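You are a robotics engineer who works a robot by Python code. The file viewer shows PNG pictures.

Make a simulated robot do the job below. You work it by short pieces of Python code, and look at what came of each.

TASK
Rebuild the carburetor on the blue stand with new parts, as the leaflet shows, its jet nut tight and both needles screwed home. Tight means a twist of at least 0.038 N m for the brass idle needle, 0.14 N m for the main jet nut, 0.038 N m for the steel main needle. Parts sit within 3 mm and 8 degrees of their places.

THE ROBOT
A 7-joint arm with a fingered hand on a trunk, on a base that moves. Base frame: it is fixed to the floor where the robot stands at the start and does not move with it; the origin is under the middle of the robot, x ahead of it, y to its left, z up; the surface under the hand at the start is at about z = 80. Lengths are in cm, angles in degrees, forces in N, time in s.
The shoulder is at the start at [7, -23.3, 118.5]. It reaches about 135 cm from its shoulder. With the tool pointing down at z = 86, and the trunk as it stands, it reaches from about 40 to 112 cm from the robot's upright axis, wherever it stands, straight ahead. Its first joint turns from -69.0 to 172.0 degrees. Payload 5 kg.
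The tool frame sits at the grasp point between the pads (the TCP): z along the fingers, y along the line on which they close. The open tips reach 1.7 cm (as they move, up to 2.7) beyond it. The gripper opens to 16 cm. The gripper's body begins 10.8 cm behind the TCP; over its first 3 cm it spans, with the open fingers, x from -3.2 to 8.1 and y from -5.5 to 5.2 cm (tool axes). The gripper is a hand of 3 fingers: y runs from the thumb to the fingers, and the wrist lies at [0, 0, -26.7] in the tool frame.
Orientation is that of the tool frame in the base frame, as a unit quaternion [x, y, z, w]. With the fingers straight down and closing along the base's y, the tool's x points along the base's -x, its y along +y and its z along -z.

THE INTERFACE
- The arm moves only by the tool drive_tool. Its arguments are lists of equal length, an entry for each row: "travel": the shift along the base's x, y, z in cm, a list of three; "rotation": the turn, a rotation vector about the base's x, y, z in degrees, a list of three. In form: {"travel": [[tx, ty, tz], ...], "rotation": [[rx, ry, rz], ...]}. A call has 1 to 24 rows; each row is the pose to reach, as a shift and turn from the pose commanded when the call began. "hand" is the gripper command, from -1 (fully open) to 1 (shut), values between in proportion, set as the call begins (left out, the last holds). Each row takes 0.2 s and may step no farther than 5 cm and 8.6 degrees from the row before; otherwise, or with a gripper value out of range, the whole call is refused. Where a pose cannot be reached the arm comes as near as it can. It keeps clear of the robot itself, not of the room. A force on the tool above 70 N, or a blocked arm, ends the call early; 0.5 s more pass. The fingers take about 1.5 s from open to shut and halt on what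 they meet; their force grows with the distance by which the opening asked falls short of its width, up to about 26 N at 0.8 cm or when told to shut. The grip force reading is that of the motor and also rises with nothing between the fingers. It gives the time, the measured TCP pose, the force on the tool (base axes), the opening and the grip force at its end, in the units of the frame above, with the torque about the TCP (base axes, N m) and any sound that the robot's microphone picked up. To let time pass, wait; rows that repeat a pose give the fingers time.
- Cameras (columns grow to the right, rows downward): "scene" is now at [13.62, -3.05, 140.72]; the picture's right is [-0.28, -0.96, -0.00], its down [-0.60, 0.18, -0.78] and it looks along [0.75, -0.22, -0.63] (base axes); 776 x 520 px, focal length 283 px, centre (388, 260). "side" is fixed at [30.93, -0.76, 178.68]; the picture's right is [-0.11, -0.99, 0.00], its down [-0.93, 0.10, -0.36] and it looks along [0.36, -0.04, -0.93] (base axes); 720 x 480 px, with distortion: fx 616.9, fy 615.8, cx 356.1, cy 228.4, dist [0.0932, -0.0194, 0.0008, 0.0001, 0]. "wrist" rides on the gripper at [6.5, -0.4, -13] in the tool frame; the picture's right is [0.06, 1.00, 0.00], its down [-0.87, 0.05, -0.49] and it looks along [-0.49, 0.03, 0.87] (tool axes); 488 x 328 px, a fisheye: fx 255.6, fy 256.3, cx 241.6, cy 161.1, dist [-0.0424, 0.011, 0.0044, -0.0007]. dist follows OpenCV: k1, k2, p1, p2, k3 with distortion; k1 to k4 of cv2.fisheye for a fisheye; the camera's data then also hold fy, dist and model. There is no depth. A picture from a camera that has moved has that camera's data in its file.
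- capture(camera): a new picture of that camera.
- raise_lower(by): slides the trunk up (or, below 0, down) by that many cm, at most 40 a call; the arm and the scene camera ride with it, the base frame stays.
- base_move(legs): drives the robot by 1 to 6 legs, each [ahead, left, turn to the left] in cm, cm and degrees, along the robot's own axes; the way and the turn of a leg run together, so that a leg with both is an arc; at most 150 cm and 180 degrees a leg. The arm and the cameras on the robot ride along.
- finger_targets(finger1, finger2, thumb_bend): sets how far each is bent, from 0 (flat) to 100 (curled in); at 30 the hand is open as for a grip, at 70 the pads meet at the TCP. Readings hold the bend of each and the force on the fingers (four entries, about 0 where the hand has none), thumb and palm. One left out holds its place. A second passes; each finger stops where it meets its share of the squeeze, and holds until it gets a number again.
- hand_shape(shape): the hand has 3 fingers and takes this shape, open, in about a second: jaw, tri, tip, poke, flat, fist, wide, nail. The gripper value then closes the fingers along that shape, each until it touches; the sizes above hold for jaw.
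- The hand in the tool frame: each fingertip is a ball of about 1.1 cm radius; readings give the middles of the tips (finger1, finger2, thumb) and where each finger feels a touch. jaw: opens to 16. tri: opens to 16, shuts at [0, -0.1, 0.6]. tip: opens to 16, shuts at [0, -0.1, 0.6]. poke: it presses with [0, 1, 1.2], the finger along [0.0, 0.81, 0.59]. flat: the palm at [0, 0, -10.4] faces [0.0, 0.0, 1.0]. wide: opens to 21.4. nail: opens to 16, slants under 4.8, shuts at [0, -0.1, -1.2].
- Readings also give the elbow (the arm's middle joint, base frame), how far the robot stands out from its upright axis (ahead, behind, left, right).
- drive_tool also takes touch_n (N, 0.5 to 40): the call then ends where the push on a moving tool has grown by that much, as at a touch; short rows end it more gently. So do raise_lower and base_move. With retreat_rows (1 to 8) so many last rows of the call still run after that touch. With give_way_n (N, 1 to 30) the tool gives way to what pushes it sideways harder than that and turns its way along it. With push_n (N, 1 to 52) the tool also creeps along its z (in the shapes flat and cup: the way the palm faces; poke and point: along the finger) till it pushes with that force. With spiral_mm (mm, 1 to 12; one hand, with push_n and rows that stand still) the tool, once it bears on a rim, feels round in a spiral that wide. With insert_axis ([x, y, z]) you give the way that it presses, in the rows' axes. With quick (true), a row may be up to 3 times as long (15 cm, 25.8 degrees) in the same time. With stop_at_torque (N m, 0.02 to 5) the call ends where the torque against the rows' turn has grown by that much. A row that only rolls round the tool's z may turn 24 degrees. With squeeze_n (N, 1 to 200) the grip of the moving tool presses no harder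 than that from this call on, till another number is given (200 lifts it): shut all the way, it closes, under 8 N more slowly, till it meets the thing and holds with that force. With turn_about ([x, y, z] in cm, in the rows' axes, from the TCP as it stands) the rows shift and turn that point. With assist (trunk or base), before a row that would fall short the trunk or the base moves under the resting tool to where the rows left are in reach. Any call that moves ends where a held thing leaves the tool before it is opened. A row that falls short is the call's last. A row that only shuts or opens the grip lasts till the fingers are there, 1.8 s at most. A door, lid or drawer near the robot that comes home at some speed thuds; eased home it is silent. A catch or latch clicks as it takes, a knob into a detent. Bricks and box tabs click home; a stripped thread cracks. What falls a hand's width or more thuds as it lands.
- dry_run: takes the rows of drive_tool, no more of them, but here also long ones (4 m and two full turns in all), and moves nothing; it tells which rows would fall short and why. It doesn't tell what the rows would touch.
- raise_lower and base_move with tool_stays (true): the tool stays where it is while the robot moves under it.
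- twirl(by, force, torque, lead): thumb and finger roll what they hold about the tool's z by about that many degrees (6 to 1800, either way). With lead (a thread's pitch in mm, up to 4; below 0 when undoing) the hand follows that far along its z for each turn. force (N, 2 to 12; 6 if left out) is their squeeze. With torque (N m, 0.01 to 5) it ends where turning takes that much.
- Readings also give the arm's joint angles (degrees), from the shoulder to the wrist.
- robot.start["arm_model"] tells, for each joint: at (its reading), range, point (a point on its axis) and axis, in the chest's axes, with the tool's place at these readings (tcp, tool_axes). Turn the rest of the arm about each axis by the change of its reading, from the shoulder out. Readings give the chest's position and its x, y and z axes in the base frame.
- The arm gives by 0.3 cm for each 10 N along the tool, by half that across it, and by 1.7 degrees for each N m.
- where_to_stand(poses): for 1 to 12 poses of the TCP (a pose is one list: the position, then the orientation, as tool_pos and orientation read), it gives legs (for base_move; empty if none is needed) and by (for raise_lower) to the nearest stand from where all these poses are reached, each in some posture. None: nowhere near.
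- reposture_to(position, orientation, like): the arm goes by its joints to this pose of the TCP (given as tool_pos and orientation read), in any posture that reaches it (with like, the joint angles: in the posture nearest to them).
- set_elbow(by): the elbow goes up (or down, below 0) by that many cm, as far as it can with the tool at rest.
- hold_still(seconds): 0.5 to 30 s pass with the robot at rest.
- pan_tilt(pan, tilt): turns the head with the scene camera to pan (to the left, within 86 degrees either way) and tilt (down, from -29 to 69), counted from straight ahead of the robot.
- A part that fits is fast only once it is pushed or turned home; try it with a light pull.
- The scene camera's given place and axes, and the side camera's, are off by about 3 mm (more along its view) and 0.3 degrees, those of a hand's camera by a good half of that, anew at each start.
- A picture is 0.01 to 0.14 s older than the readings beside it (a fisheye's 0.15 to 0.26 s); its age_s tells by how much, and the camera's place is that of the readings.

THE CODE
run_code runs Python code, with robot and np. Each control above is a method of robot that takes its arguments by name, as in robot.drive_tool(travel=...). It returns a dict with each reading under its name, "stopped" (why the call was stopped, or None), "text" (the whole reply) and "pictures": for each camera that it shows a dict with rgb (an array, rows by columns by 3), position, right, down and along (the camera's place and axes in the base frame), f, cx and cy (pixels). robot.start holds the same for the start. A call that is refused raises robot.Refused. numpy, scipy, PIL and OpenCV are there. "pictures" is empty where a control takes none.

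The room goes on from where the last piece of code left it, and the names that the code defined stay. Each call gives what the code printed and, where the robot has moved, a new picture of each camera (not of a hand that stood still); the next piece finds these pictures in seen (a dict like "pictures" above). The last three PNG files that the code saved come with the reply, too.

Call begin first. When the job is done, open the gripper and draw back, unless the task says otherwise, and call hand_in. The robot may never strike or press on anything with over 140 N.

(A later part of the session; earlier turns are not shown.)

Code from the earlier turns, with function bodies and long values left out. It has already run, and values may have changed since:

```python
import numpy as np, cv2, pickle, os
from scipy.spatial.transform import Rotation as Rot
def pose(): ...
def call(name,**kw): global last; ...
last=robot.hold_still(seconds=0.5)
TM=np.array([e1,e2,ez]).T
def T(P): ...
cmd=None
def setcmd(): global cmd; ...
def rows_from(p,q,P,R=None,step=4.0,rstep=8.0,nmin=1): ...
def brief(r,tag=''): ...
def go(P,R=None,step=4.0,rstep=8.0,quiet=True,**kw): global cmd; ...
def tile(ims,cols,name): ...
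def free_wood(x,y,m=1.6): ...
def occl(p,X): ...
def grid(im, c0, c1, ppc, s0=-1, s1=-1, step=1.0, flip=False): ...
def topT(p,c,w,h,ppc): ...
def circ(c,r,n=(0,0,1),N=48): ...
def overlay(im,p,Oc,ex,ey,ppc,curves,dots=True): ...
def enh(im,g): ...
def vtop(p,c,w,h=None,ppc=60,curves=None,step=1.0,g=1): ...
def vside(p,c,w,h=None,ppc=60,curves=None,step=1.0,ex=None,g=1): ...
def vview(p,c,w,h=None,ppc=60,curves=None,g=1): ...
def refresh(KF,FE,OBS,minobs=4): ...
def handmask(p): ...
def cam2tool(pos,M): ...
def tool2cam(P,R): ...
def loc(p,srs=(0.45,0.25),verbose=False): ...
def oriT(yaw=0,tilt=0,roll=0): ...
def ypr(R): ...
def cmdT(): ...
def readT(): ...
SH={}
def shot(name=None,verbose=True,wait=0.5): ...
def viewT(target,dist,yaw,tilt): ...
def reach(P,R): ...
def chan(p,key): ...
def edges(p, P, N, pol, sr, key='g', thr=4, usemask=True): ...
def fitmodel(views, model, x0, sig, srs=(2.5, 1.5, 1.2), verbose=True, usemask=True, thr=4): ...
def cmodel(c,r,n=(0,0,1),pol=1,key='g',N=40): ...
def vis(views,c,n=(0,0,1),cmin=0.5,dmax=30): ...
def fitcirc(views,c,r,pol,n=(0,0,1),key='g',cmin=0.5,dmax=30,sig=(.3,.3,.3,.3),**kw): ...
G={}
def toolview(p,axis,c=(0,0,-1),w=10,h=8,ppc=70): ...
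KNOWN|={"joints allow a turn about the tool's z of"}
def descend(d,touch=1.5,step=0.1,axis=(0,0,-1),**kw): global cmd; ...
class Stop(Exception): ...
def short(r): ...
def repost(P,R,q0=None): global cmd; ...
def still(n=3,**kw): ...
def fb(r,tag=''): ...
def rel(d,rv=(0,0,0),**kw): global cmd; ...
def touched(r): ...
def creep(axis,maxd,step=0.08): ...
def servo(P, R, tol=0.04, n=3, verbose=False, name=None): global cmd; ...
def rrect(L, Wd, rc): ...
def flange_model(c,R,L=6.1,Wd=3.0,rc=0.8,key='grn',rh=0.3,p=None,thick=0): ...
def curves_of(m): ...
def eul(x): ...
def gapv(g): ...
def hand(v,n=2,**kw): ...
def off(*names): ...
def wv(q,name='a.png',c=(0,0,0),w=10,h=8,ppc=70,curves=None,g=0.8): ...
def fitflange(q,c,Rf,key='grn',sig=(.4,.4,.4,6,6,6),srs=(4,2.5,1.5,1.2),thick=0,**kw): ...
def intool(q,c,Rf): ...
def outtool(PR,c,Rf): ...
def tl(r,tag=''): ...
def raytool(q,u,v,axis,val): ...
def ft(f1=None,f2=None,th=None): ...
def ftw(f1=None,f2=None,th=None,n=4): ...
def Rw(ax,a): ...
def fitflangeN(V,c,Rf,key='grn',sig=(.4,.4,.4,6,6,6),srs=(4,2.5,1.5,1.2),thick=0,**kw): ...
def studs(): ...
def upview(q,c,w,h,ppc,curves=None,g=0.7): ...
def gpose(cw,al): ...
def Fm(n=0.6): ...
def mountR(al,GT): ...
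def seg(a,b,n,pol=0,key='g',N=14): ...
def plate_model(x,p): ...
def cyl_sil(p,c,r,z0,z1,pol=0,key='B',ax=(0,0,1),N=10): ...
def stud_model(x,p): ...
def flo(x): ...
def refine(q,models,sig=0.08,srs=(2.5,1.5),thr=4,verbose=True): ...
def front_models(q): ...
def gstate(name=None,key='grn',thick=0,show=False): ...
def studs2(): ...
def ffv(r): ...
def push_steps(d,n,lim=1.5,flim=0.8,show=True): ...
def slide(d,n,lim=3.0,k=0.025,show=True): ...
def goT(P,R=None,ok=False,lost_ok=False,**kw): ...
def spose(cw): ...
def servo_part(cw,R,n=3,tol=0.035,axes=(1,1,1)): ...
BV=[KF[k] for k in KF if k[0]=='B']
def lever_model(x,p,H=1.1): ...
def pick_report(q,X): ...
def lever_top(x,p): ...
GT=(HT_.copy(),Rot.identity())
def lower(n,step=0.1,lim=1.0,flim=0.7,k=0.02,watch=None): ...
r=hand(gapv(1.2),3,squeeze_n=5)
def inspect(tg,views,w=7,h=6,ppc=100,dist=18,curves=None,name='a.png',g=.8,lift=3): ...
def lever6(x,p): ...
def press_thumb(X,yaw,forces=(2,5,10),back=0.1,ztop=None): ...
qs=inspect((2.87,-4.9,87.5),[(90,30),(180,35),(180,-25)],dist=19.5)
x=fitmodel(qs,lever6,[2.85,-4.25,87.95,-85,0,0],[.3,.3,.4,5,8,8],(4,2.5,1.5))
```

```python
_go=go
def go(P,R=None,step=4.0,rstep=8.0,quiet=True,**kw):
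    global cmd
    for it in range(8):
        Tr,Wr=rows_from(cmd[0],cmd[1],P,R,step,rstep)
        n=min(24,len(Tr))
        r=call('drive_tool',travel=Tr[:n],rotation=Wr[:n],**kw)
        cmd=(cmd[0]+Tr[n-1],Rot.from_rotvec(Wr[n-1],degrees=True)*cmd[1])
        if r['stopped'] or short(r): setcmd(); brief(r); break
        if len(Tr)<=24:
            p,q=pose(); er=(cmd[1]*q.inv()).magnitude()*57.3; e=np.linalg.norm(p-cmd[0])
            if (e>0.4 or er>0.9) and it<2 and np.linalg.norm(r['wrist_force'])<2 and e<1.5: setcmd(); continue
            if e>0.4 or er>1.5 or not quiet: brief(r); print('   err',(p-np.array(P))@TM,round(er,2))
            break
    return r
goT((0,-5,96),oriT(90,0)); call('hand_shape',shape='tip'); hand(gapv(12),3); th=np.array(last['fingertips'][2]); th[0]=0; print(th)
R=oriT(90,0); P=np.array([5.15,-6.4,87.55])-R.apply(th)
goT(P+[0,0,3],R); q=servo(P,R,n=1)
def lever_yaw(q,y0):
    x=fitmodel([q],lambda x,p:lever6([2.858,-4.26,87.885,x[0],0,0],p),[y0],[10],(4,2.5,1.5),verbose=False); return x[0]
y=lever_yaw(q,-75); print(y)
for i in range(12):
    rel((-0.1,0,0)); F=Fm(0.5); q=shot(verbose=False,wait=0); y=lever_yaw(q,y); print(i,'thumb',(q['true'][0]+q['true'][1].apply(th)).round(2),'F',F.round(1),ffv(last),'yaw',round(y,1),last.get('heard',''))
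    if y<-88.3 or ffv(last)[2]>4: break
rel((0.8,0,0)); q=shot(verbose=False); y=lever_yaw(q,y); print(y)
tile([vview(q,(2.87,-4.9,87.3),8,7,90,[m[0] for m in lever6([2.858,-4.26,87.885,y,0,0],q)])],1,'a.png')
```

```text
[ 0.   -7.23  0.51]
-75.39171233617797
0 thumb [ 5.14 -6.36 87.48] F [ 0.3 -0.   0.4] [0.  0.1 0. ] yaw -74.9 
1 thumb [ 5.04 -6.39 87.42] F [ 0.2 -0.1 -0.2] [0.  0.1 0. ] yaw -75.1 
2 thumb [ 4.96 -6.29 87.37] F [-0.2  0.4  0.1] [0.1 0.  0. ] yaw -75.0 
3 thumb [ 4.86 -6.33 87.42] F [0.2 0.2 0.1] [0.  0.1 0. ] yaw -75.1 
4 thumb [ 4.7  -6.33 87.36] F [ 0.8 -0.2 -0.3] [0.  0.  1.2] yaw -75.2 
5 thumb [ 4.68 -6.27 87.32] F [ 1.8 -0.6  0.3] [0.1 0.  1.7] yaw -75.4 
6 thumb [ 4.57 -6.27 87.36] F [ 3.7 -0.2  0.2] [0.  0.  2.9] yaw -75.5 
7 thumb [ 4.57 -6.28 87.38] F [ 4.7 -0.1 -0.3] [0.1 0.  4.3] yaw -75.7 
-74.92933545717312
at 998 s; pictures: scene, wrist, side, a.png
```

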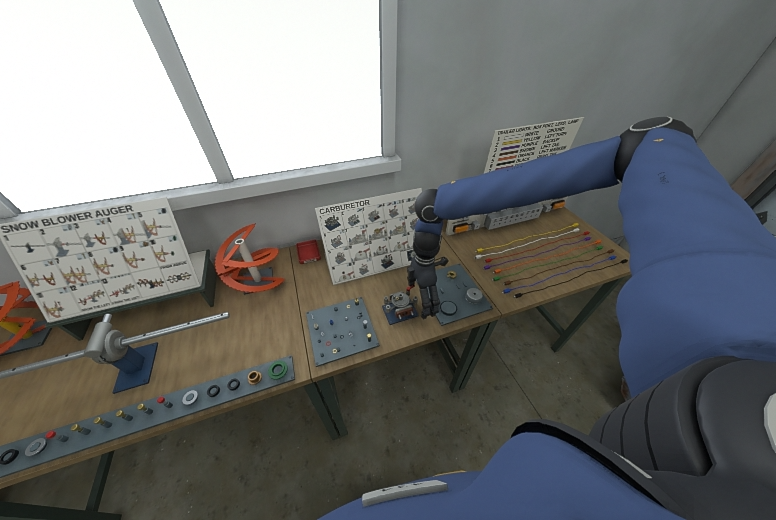

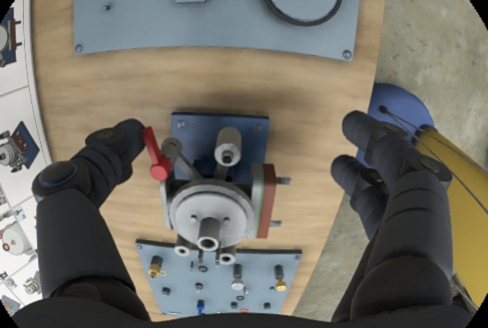

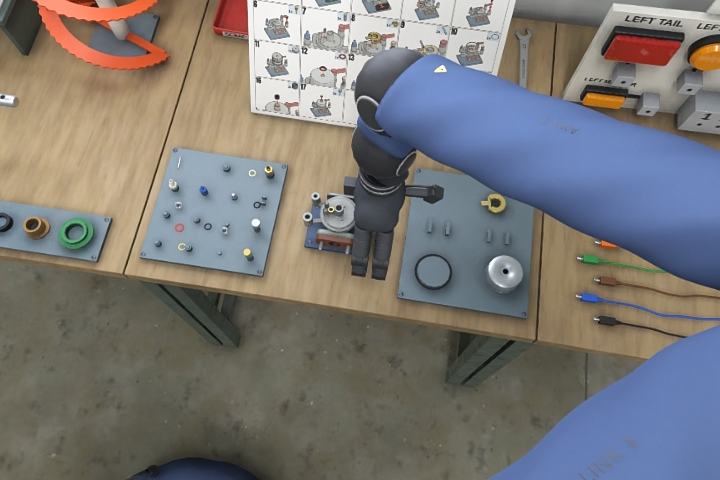

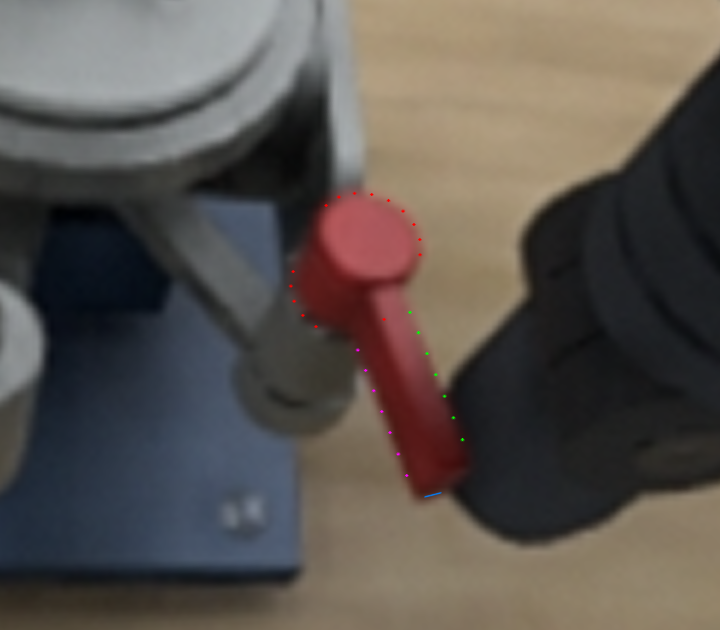

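View /workdir/runs/start0/l0.png

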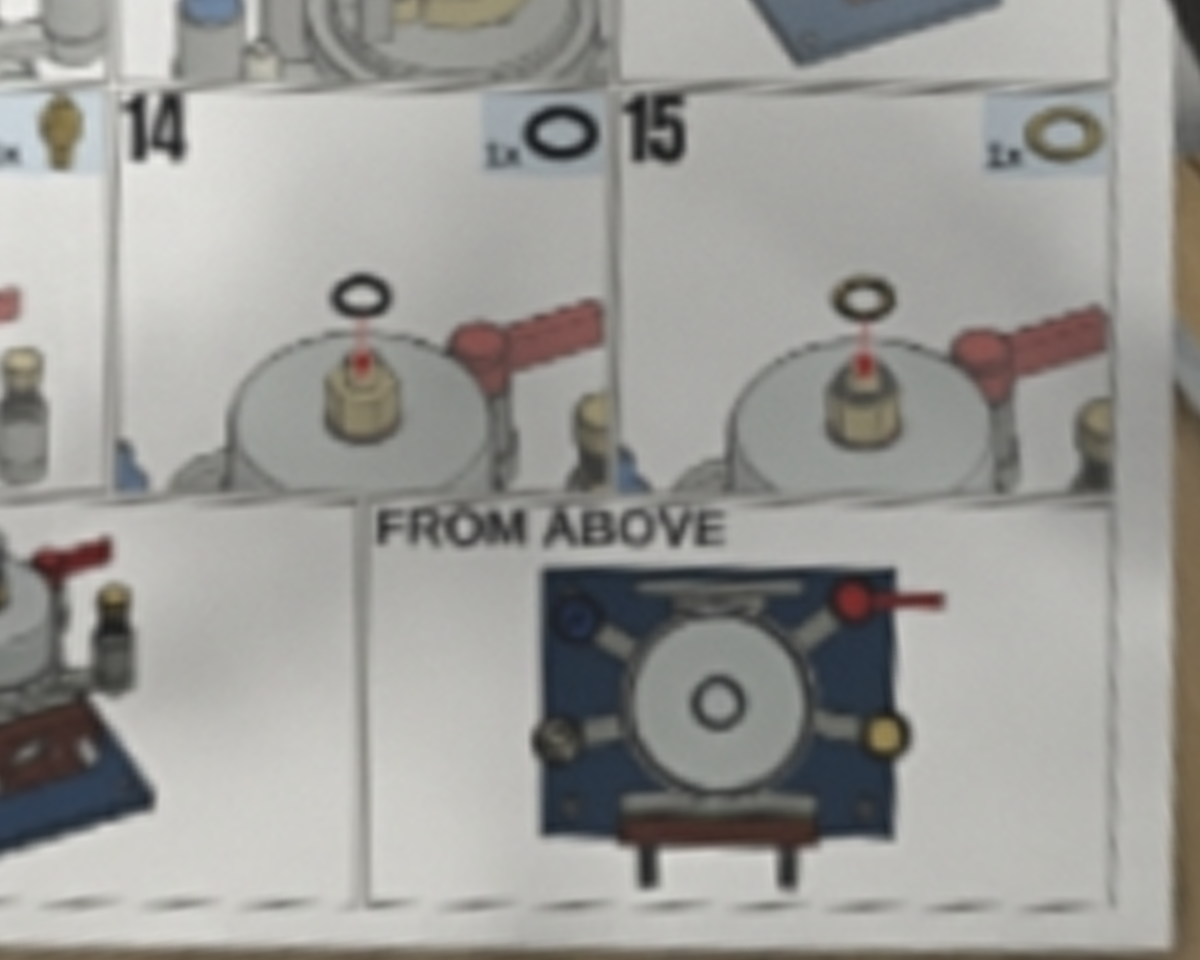

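View /workdir/runs/start0/l1.png

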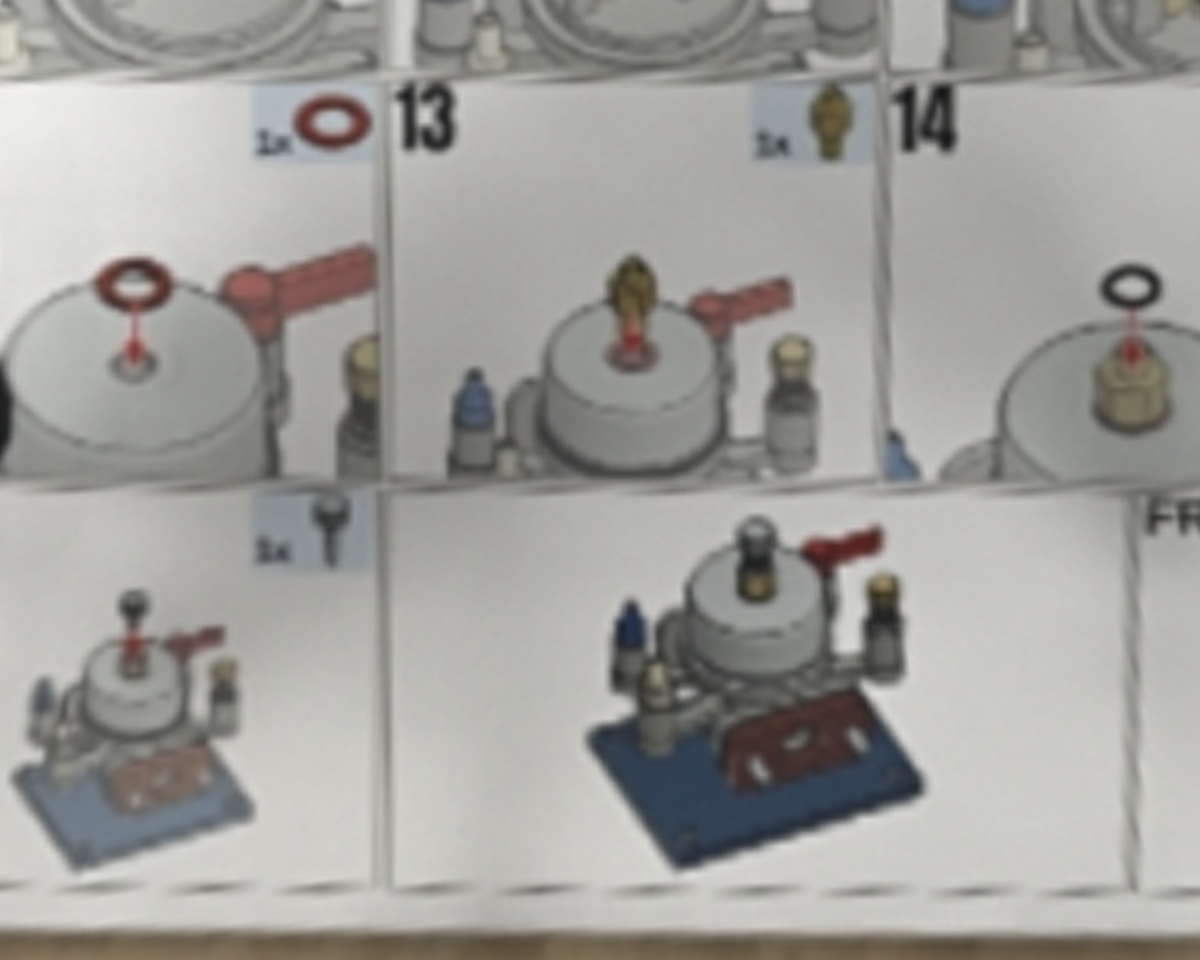

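View /workdir/runs/start0/l2.png

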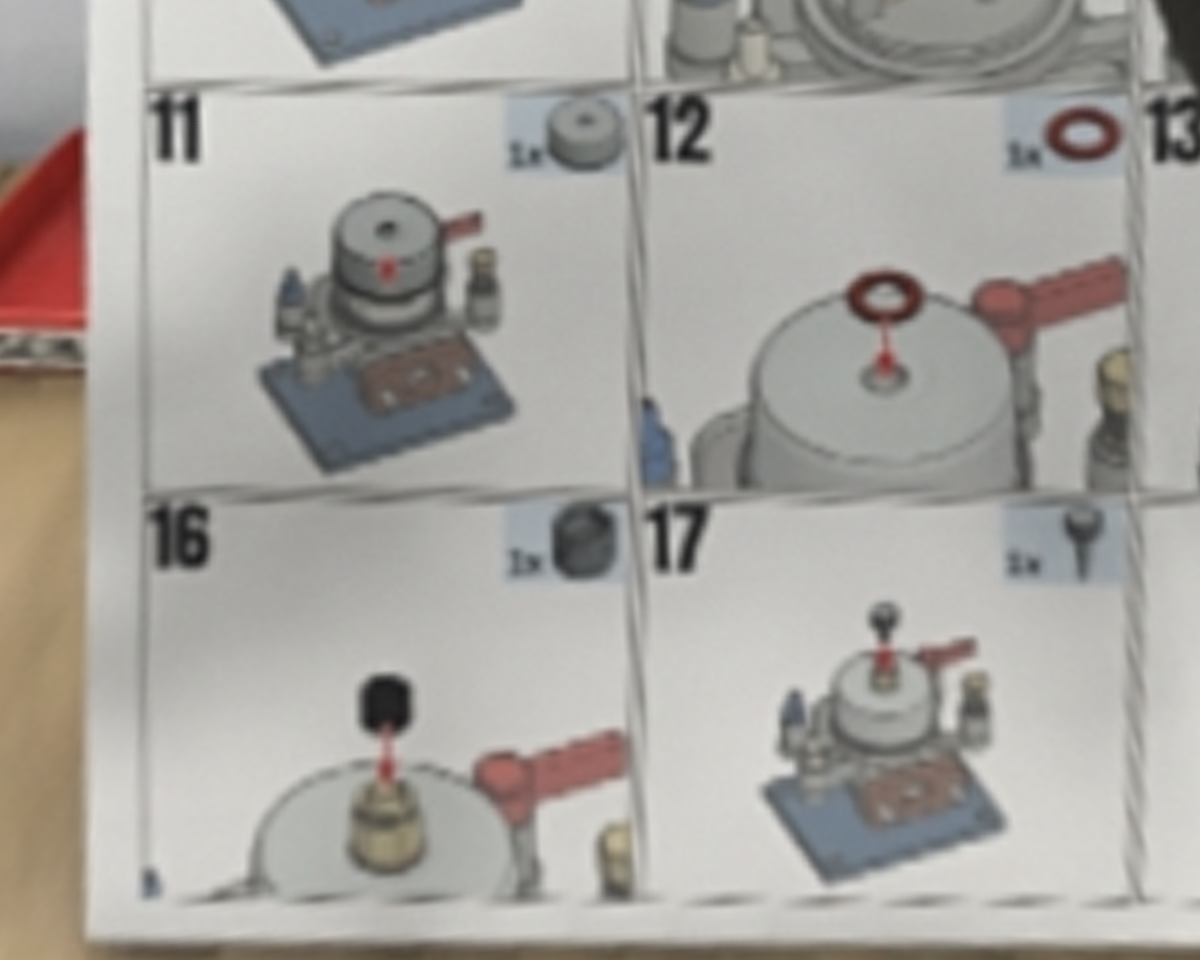

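View /workdir/runs/start0/a.png

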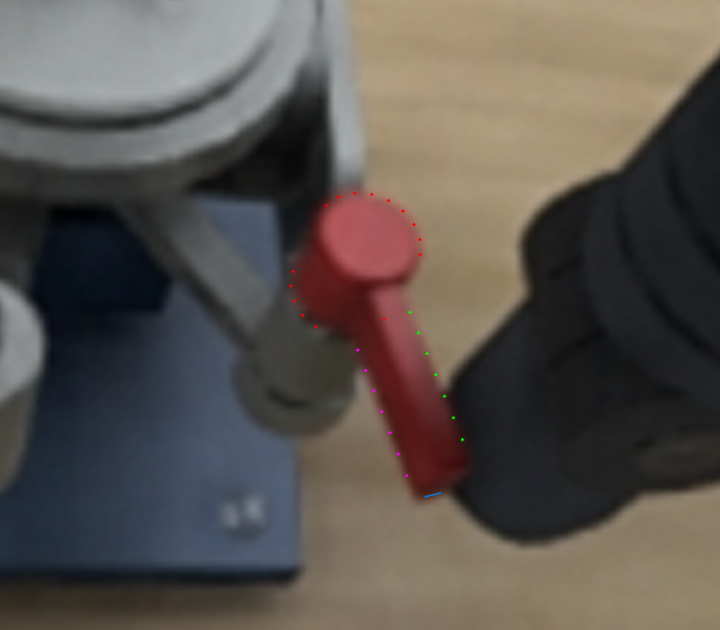

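```python
import os
import inspect as _insp
print('GT',GT[0],GT[1].as_matrix())
print(list(SH.keys()))
print(G)
```

```text
GT [ 0.    0.68 -0.08] [[1. 0. 0.]
 [0. 1. 0.]
 [0. 0. 1.]]
['D0', 'D1', 'D2', 'D3', 'D4', 'D5', 'g_lift', 'g2', 'g3', 'g4', 'g5', 'g6', 'g7', 'g8', 'g9', 'g10', 'ft76', 'ft79', 'ft55', 'ft50', 'g11', 'g12', 'g13', 'g14', 'g15', 'g16', 'm0', 'm1', 'm2', 'm3', 'm4', 'm5', 'm6', 'm7', 'i0', 'i1', 's0', 's1', 's2', 's3', 'lv0', 'lv1', 'lv2', 'lv3', 'lv4']
{'col_in': array([-0.323, -0.039, 89.508,  0.474]), 'col_out': array([-0.33 , -0.041, 89.528,  0.705]), 'seat_in': array([-0.329,  1.249, 88.359,  0.287]), 'seat_out': array([-0.333,  1.25 , 88.335,  0.515]), 'FL_in': array([ 2.291,  4.36 , 86.732,  0.294]), 'FL_out': array([ 2.277,  4.339, 86.764,  0.672]), 'NL_in': array([-1.524,  4.96 , 86.731,  0.38 ]), 'NL_out': array([-1.516,  4.947, 86.76 ,  0.773]), 'NR_in': array([-1.343, -5.254, 87.501,  0.271]), 'NR_out': array([-1.336, -5.239, 86.85 ,  0.786]), 'FR_out': array([ 2.862, -4.239, 86.741,  0.674]), 'FR_pin': array([ 2.873, -4.231, 87.485,  0.192]), 'plate': array([-0.327, -0.03 , 87.404,  2.564]), 'rim': array([-0.326, -0.048, 87.154,  3.087]), 'bore': array([-3.744, -0.038, 84.911,  0.981]), 'g0': array([  9.08 , -16.689,  81.385,   0.285]), 'g1': array([  4.825, -17.767,  81.37 ,   0.296]), 'gc': array([  6.962, -17.215,  81.344,   0.973]), 's0': array([  2.175, -23.43 ,  82.304,   0.309]), 's1': array([  2.033, -27.821,  82.304,   0.315]), 'sc': array([  2.104, -25.622,  82.289,   0.961]), 'bowlh': array([ -4.274, -26.95 ,  83.343,   0.439]), 'ringi': array([ -5.85 , -16.53 ,  82.05 ,   2.615]), 'ringo': array([ -5.848, -16.548,  81.86 ,   3.069]), 'lever': array([ -4.704, -21.83 ,  81.919,   0.614])}
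at 998 s; pictures: none, as the robot has not moved
```

```python
setcmd()
P0=cmdT()[0]; goT(P0+[0,0,5],lost_ok=True)
hand(gapv(2.0),3,squeeze_n=20)
HUB=np.array([2.858,-4.26,87.885]); ly=-75.
def lgrip(ly,s=1.1,z=87.92):
    u=np.array([np.cos(np.radians(ly)),np.sin(np.radians(ly)),0]); return np.r_[(HUB+s*u)[:2],z],oriT(ly+180,0)
P,R=lgrip(ly)
goT(P+[0,0,5],R); q=servo(P+[0,0,2.2],R,n=2,tol=0.05)
print(q['true'][0],ypr(q['true'][1]),q['nf'],last['fingertips'],last['bend'])
print('yaw',lever_yaw(q,-75))
cur=[np.vstack([a[0],a[0][:1]]) for a in lever6([*HUB,-75,0,0],q)]
wv(q,'a.png',c=(0,0,1.5),w=12,h=9,ppc=70,curves=cur);
```

```text
[ 3.16  -5.367 90.157] [105.13  -0.11  -0.07] 35 [[1.47, 2.03, 0.61], [-1.49, 1.99, 0.65], [-0.01, -2.22, 0.52]] [65.0, 65.0, 65.0]
yaw -75.4366802170098
at 1004 s; pictures: scene, wrist, side, a.png
```

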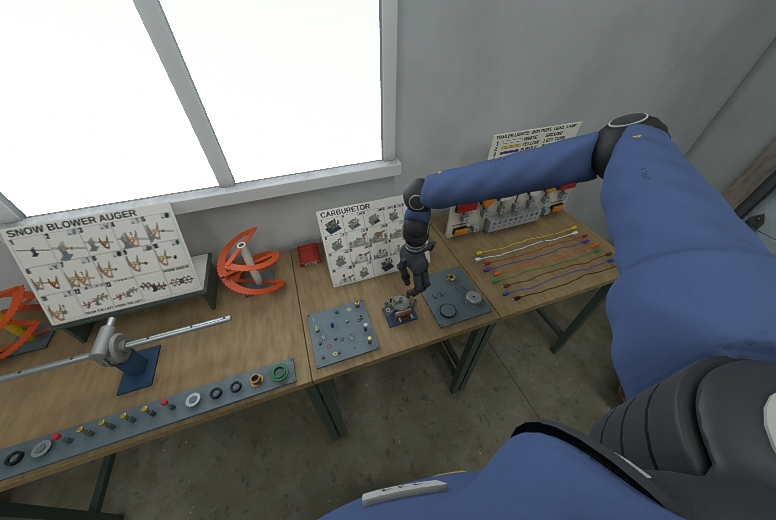

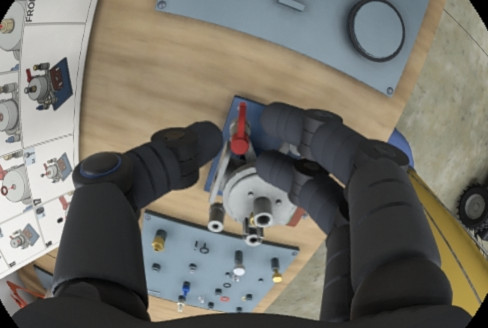

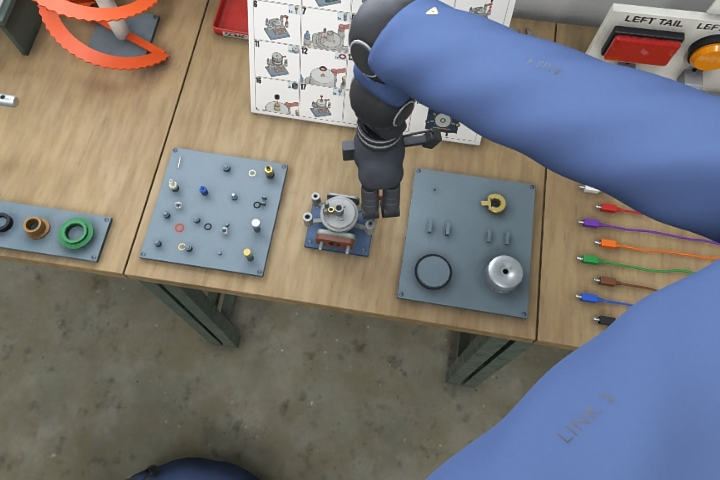

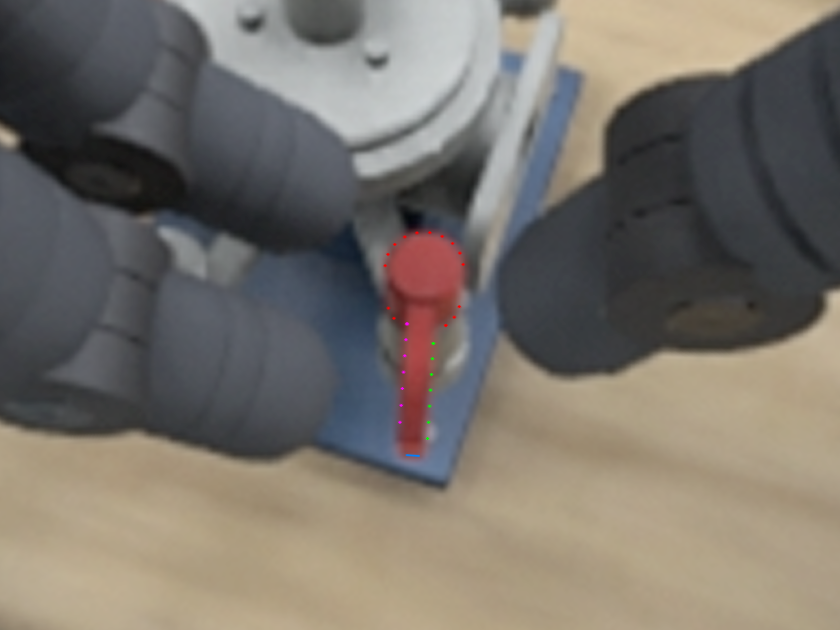

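```python
hitc=creep((0,0,-1),2.2,0.2); tl(last)
q=shot()
if not hitc:
    q=servo(P,R,n=2,tol=0.05); print(q['true'][0])
    r=hand(1,8,squeeze_n=7); tl(r); print(Fm(),last['fingertips'])
    r=hand(1,5,squeeze_n=18); tl(r); print(Fm(),last['fingertips'])
    q=shot('lg0'); print('yaw',lever_yaw(q,-75))
cur=[np.vstack([a[0],a[0][:1]]) for a in lever6([*HUB,-75,0,0],q)]
wv(q,'a.png',c=(0,0,0.5),w=10,h=8,ppc=80,curves=cur);
```

```text
t 1010.1 z 87.97 gap 2.04 gf 0.0 ff [0.1, 0.0, 0.0] touch None 
loc [ 3.18  -5.332 87.936] ypr [105.12  -0.11  -0.07] n 32 sd [0.011 0.01  0.014] d [-0.026  0.033  0.046]
[ 3.188 -5.339 87.936]
 t 1013.7 z 87.96 gap 0.28 gf 7.4 ff [2.4, 3.5, 5.7] touch [[1.44, 0.24, 0.53], [-1.34, 0.55, 0.72], [-0.05, -0.18, 0.43]] 
[ 0.079 -0.289  0.01 ] [[1.55, 1.11, 0.55], [-1.52, 1.4, 0.57], [0.0, -1.18, 0.53]]
 t 1015.4 z 87.92 gap 0.28 gf 18.3 ff [7.5, 8.7, 15.6] touch [[1.5, 0.26, 0.62], [-1.33, 0.62, 0.66], [-0.11, -0.2, 0.4]] 
[-0.774  0.327 -0.35 ] [[1.49, 0.94, 0.63], [-1.52, 1.4, 0.57], [-0.01, -1.03, 0.41]]
loc [ 3.17  -5.323 87.878] ypr [105.08  -0.1   -0.03] n 31 sd [0.011 0.01  0.014] d [-0.03   0.035  0.059]
yaw -74.83473489813426
at 1017 s; pictures: scene, wrist, side, a.png
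```

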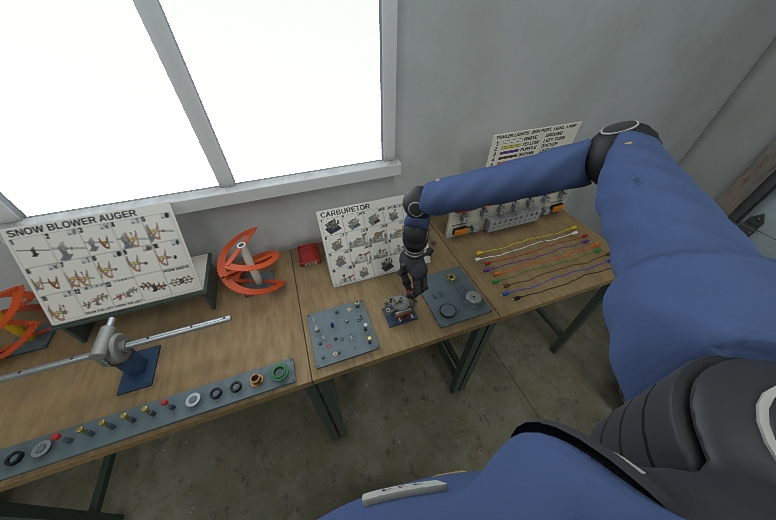

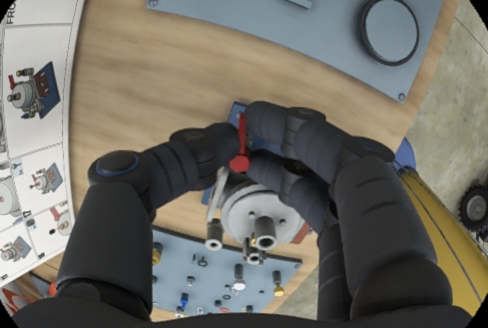

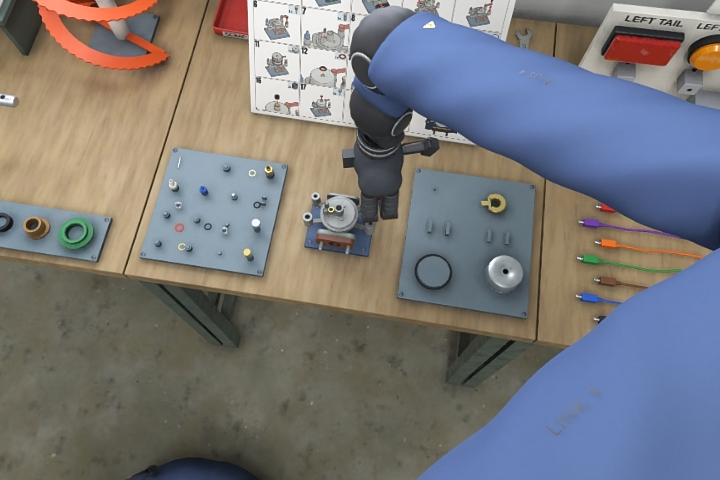

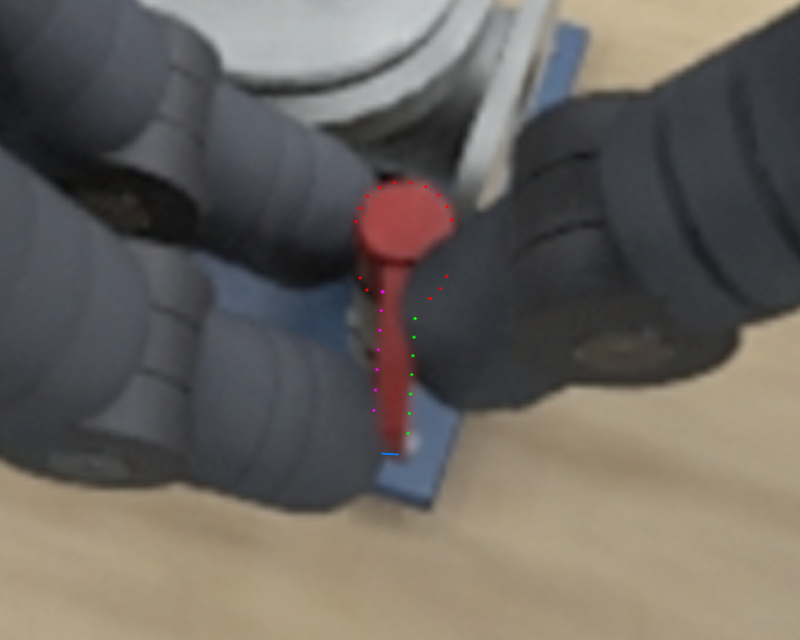

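```python
Fmin=0
for i in range(14):
    r=rel((0,0,0.05)); h1=r.get('heard'); r=call('hold_still',seconds=0.5); F=np.array(r['mean force'])@TM
    print(i,T(r['tool_pos']).round(2),'F',F.round(1),'tips z',[t[2] for t in r['fingertips']],h1,r.get('heard'))
    if F[2]<-15 or F[2]>Fmin+2.5: break
    Fmin=min(Fmin,F[2])
q=shot('lg1'); 
x=fitmodel([q],lever6,[*HUB,-75,0,0],[.05,.05,.4,8,3,3],(4,2.5,1.5))
cur=[np.vstack([a[0],a[0][:1]]) for a in lever6([*HUB,-75,0,0],q)]
wv(q,'a.png',c=(0,0,0.5),w=10,h=8,ppc=80,curves=cur);
```

```text
0 [ 3.16 -5.34 87.92] F [-0.8  0.1  0. ] tips z [0.63, 0.57, 0.41] None None
1 [ 3.16 -5.33 87.97] F [-1.8 -0.8 -2.9] tips z [0.53, 0.57, 0.41] None None
2 [ 3.14 -5.12 88.06] F [ 0.  -1.5  0.4] tips z [0.52, 0.57, 0.41] pop None
loc [ 3.178 -5.25  88.004] ypr [105.1   -0.14  -0.08] n 32 sd [0.011 0.01  0.014] d [ 0.004 -0.063 -0.013]
  fit [  2.854  -4.346  88.229 -75.047   1.839   5.73 ] n 23 med 0.1
at 1021 s; pictures: scene, wrist, side, a.png
```

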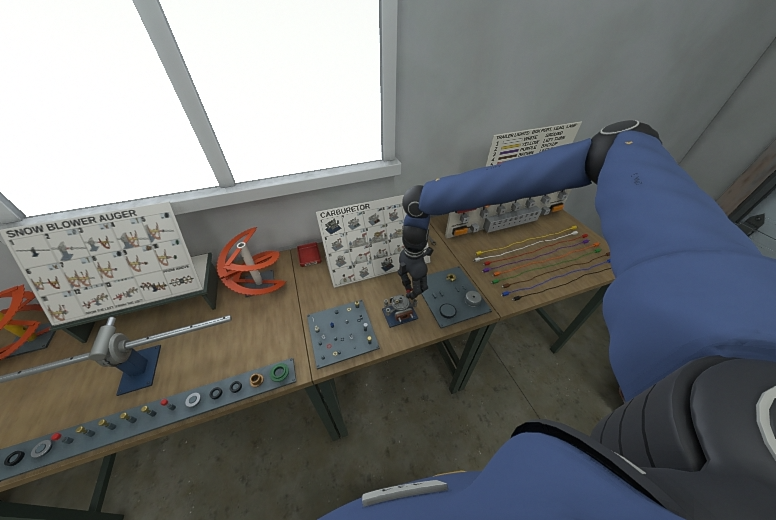

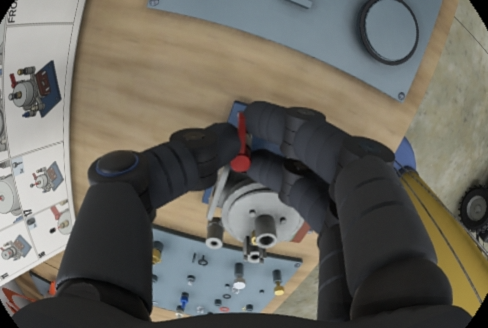

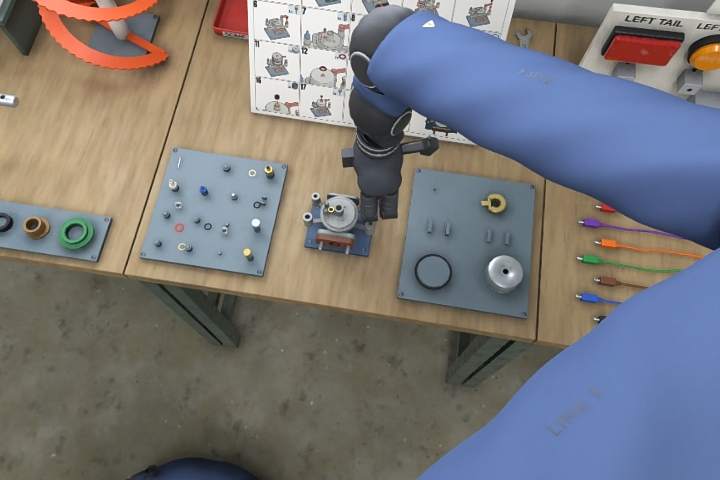

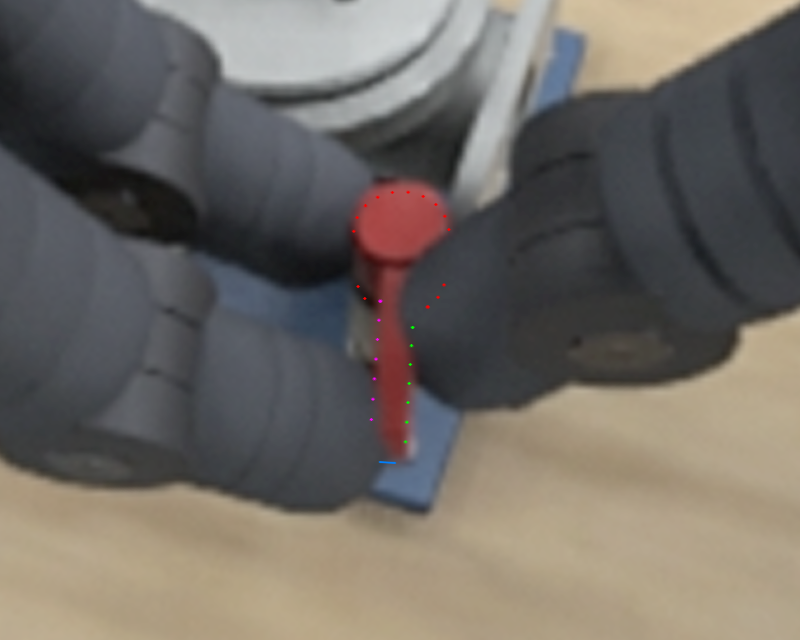

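```python
GT=intool(SH['lg0'],HUB,Rot.from_euler('z',-75,degrees=True)); print(GT[0])
rel((0,-0.05,0.08)); print(Fm())
def turn_at(c,deg,n=1):
    # turn about the vertical through the tool-fixed point c (tool frame)
    P,R=cmdT(); X=P+R.apply(c); Rz=Rot.from_euler('z',deg,degrees=True)
    return rel(X+Rz.apply(P-X)-P,(0,0,deg))
for i in range(5):
    turn_at(GT[0],-3.05); F=Fm(0.5); corr=np.where(np.abs(F)>0.7,F*0.025,0)*[1,1,0]
    print(i,F.round(1),last['torque'],ffv(last),last.get('heard'))
    if np.abs(corr).max()>0: rel(corr)
    if np.linalg.norm(F)>6: break
q=shot('lg2'); c,Rl=outtool(q['true'],*GT); print(c,Rl.as_euler('ZYX',degrees=True))
x=fitmodel([q],lever6,[*c,-90,0,0],[.05,.05,.1,8,3,3],(4,2.5,1.5))
cur=[np.vstack([a[0],a[0][:1]]) for a in lever6([*c,-90,0,0],q)]
wv(q,'a.png',c=(0,0,0.5),w=10,h=8,ppc=80,curves=cur);
```

```text
[-1.107  0.025 -0.009]
[-0.154  0.144  0.32 ]
0 [0.1 0.6 0.2] [0.01, 0.04, 0.02] [ 7.7  9.1 17.1] None
1 [-0.7  1.4 -0. ] [0.01, -0.03, 0.03] [ 7.6  9.7 16.7] None
2 [0.1 1.4 0.6] [-0.01, 0.03, 0.02] [ 7.6  9.8 17.6] None
3 [ 1.6 -2.2 -0.1] [-0.03, 0.02, -0.02] [ 7.3  9.1 18.4] None
4 [-0.4  0.5 -0.4] [0.06, 0.01, 0.01] [ 7.1  9.4 15.9] None
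loc [ 2.879 -5.385 88.041] ypr [89.7  -0.03  0.03] n 33 sd [0.01  0.008 0.012] d [-0.06   0.047 -0.067]
[ 2.86  -4.277 88.049] [-90.381   0.071  -0.054]
  fit [  2.895  -4.383  88.193 -89.892   1.416  -0.323] n 18 med 0.09
at 1029 s; pictures: scene, wrist, side, a.png
```

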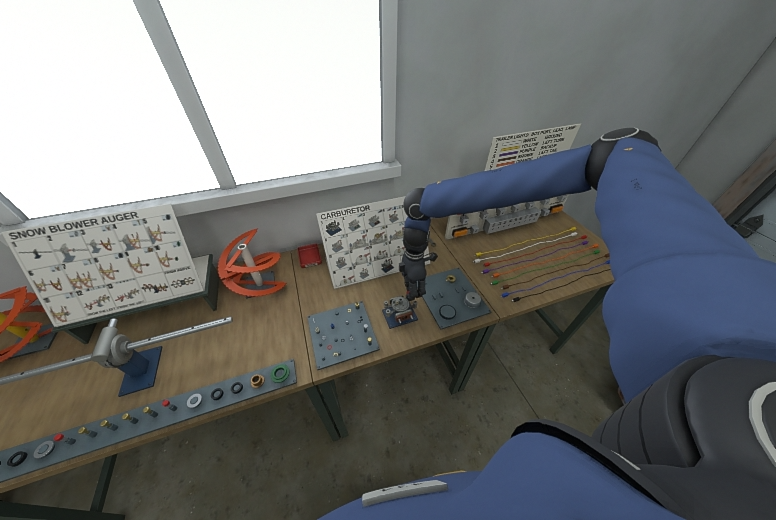

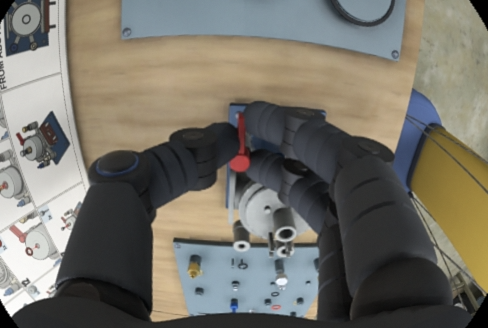

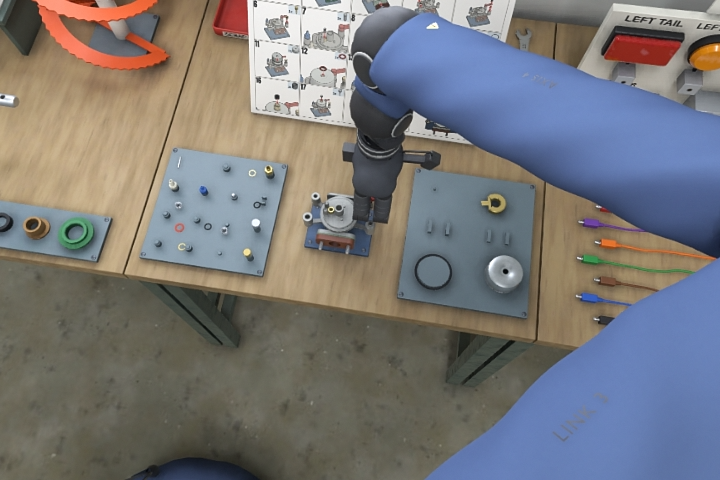

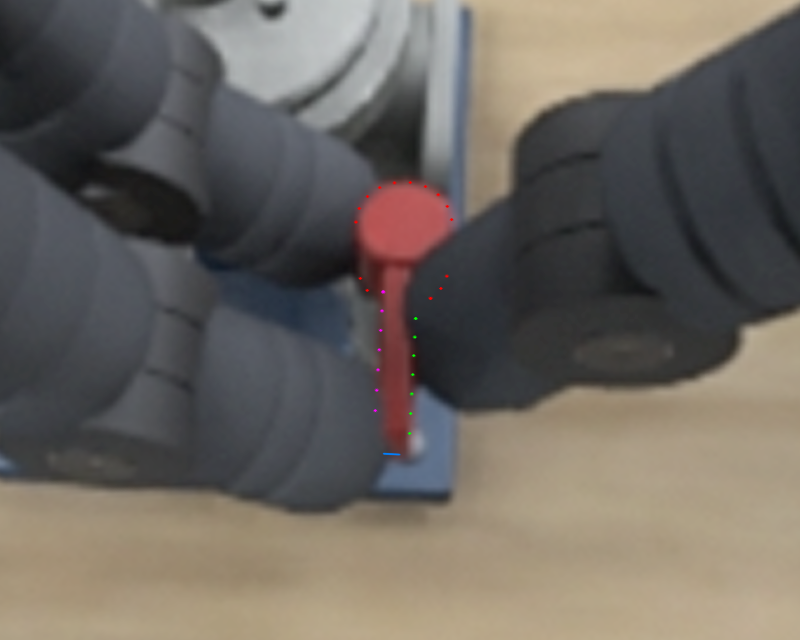

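```python
turn_at(GT[0],-1.0)
def push_home(n=12,step=0.05,lim=8,k=0.02):
    hs=[]
    for i in range(n):
        r=rel((0,0,-step)); h1=r.get('heard'); r=call('hold_still',seconds=0.5); F=np.array(r['mean force'])@TM
        hs+= [h for h in (h1,r.get('heard')) if h]
        print(i,T(r['tool_pos']).round(2),'F',F.round(1),ffv(r),h1,r.get('heard'))
        if F[2]>lim: break
        corr=np.where(np.abs(F)>0.8,F*k,0)*[1,1,0]
        if np.abs(corr).max()>0:
            r=rel(corr)
            if r.get('heard'): hs.append(r['heard']); print('   ',r['heard'])
    return hs
print(push_home(12,0.05,7))
q=shot('lg3'); c,Rl=outtool(q['true'],*GT); print(c,Rl.as_euler('ZYX',degrees=True))
cur=[np.vstack([a[0],a[0][:1]]) for a in lever6([*HUB,-90,0,0],q)]
wv(q,'a.png',c=(0,0,0.5),w=10,h=8,ppc=80,curves=cur);
```

```text
0 [ 2.8  -5.4  87.94] F [-1.5  0.3 -0.7] [ 6.9 10.1 15.5] None None
1 [ 2.79 -5.44 87.89] F [-1.7  1.2  0.4] [ 6.7 10.1 15.4] None None
2 [ 2.72 -5.5  88.02] F [0.1 3.2 0.6] [ 6.7  9.7 16. ] None None
3 [ 2.7  -5.39 87.9 ] F [ 0.1 -0.6  0.4] [ 6.6 10.  16.2] None None
4 [ 2.7  -5.38 87.9 ] F [ 0.  -0.5 -0. ] [ 6.6 10.3 16.3] None None
5 [ 2.74 -5.4  87.87] F [-0.5 -0.3  1.6] [ 6.8 10.  16.2] None None
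6 [ 2.74 -5.39 87.87] F [-0.6 -0.1  1.4] [ 7.7 10.2 17.2] None None
7 [ 2.72 -5.38 87.84] F [ 0.8 -2.   3.6] [ 7.6 11.9 18.4] None None
8 [ 2.8  -5.38 87.78] F [-0.5 -0.5  5.7] [ 7.8 11.2 18.1] None None
9 [ 2.82 -5.39 87.77] F [-0.2  0.3  5.8] [ 7.8 11.2 18.2] None None
10 [ 2.81 -5.39 87.77] F [-0.   0.4  5.8] [ 7.7 11.1 18.3] None None
11 [ 2.81 -5.38 87.74] F [ 0.  -2.1  8.5] [ 8.  13.4 19.3] None None
[]
loc [ 2.85  -5.346 87.75 ] ypr [88.73  0.08  0.04] n 35 sd [0.01  0.008 0.012] d [-0.024 -0.036 -0.051]
[ 2.849 -4.238 87.761] [-91.351   0.182  -0.067]
at 1042 s; pictures: scene, wrist, side, a.png
```

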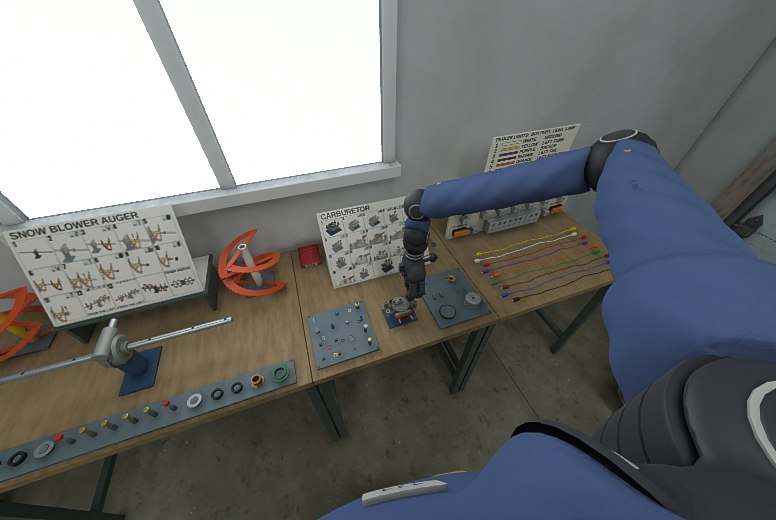

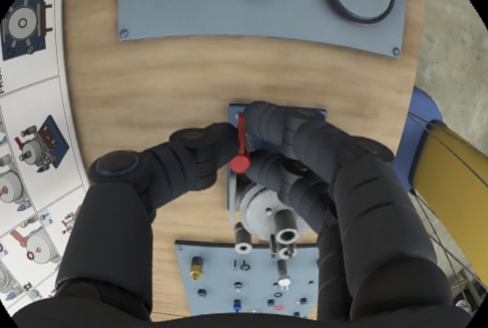

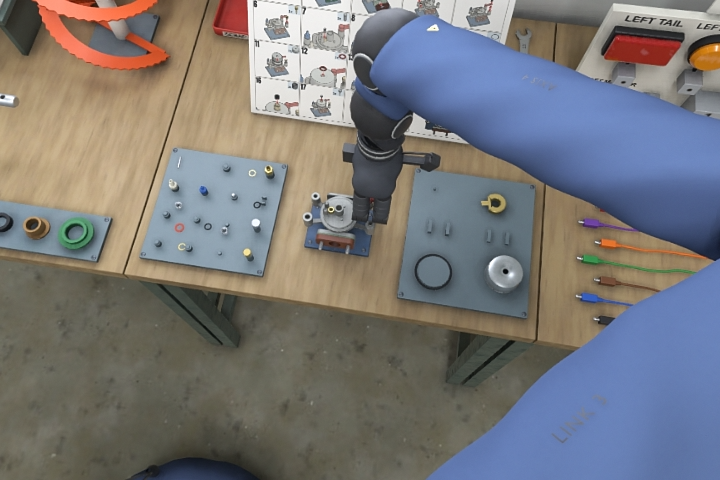

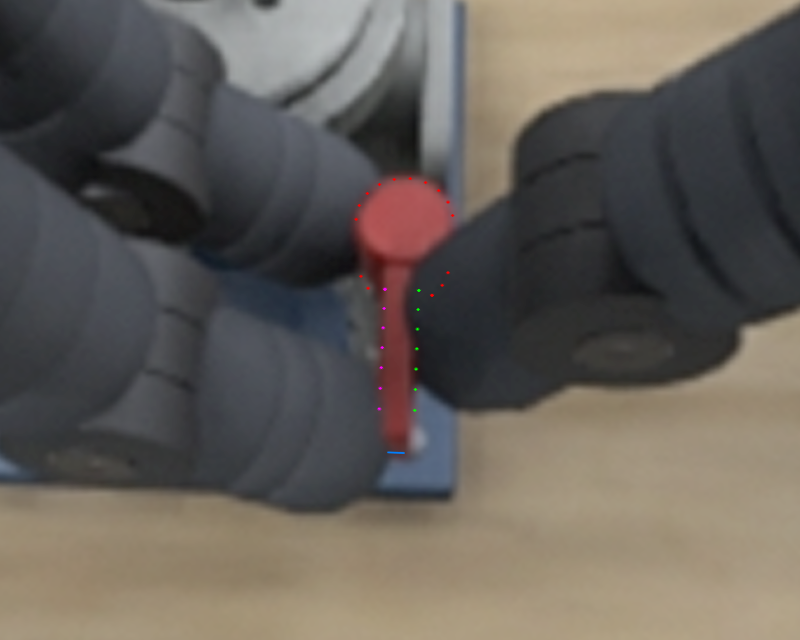

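```python
for i in range(10):
    r=rel((0,0,0.05)); h1=r.get('heard'); r=call('hold_still',seconds=0.6); F=np.array(r['mean force'])@TM
    q=shot(verbose=False,wait=0)
    print(i,q['true'][0].round(2),'F',F.round(1),h1,r.get('heard'))
    if F[2]<-1.8: break
cur=[np.vstack([a[0],a[0][:1]]) for a in lever6([*HUB,-90,0,0],q)]
wv(q,'a.png',c=(0,0,0.5),w=10,h=8,ppc=80,curves=cur);
```

```text
0 [ 2.83 -5.36 87.77] F [ 0.5 -0.8  6.9] None None
1 [ 2.85 -5.38 87.79] F [-0.5  1.1  4.6] None None
2 [ 2.87 -5.36 87.79] F [-1.4  0.   4.4] None None
3 [ 2.87 -5.39 87.81] F [-1.   1.1  2.6] None None
4 [ 2.87 -5.37 87.82] F [-1.4  0.3  2.3] None None
5 [ 2.88 -5.37 87.82] F [-1.7 -0.1  1.9] None None
6 [ 2.89 -5.35 87.86] F [-1.9 -0.5 -0.3] None None
7 [ 2.9  -5.35 87.86] F [-2.  -0.3  0.1] None None
8 [ 2.82 -5.37 87.91] F [ 0.1 -0.1 -0. ] None None
9 [ 2.82 -5.37 87.9 ] F [ 0.3  0.1 -0.1] None None
at 1052 s; pictures: scene, wrist, side, a.png
```

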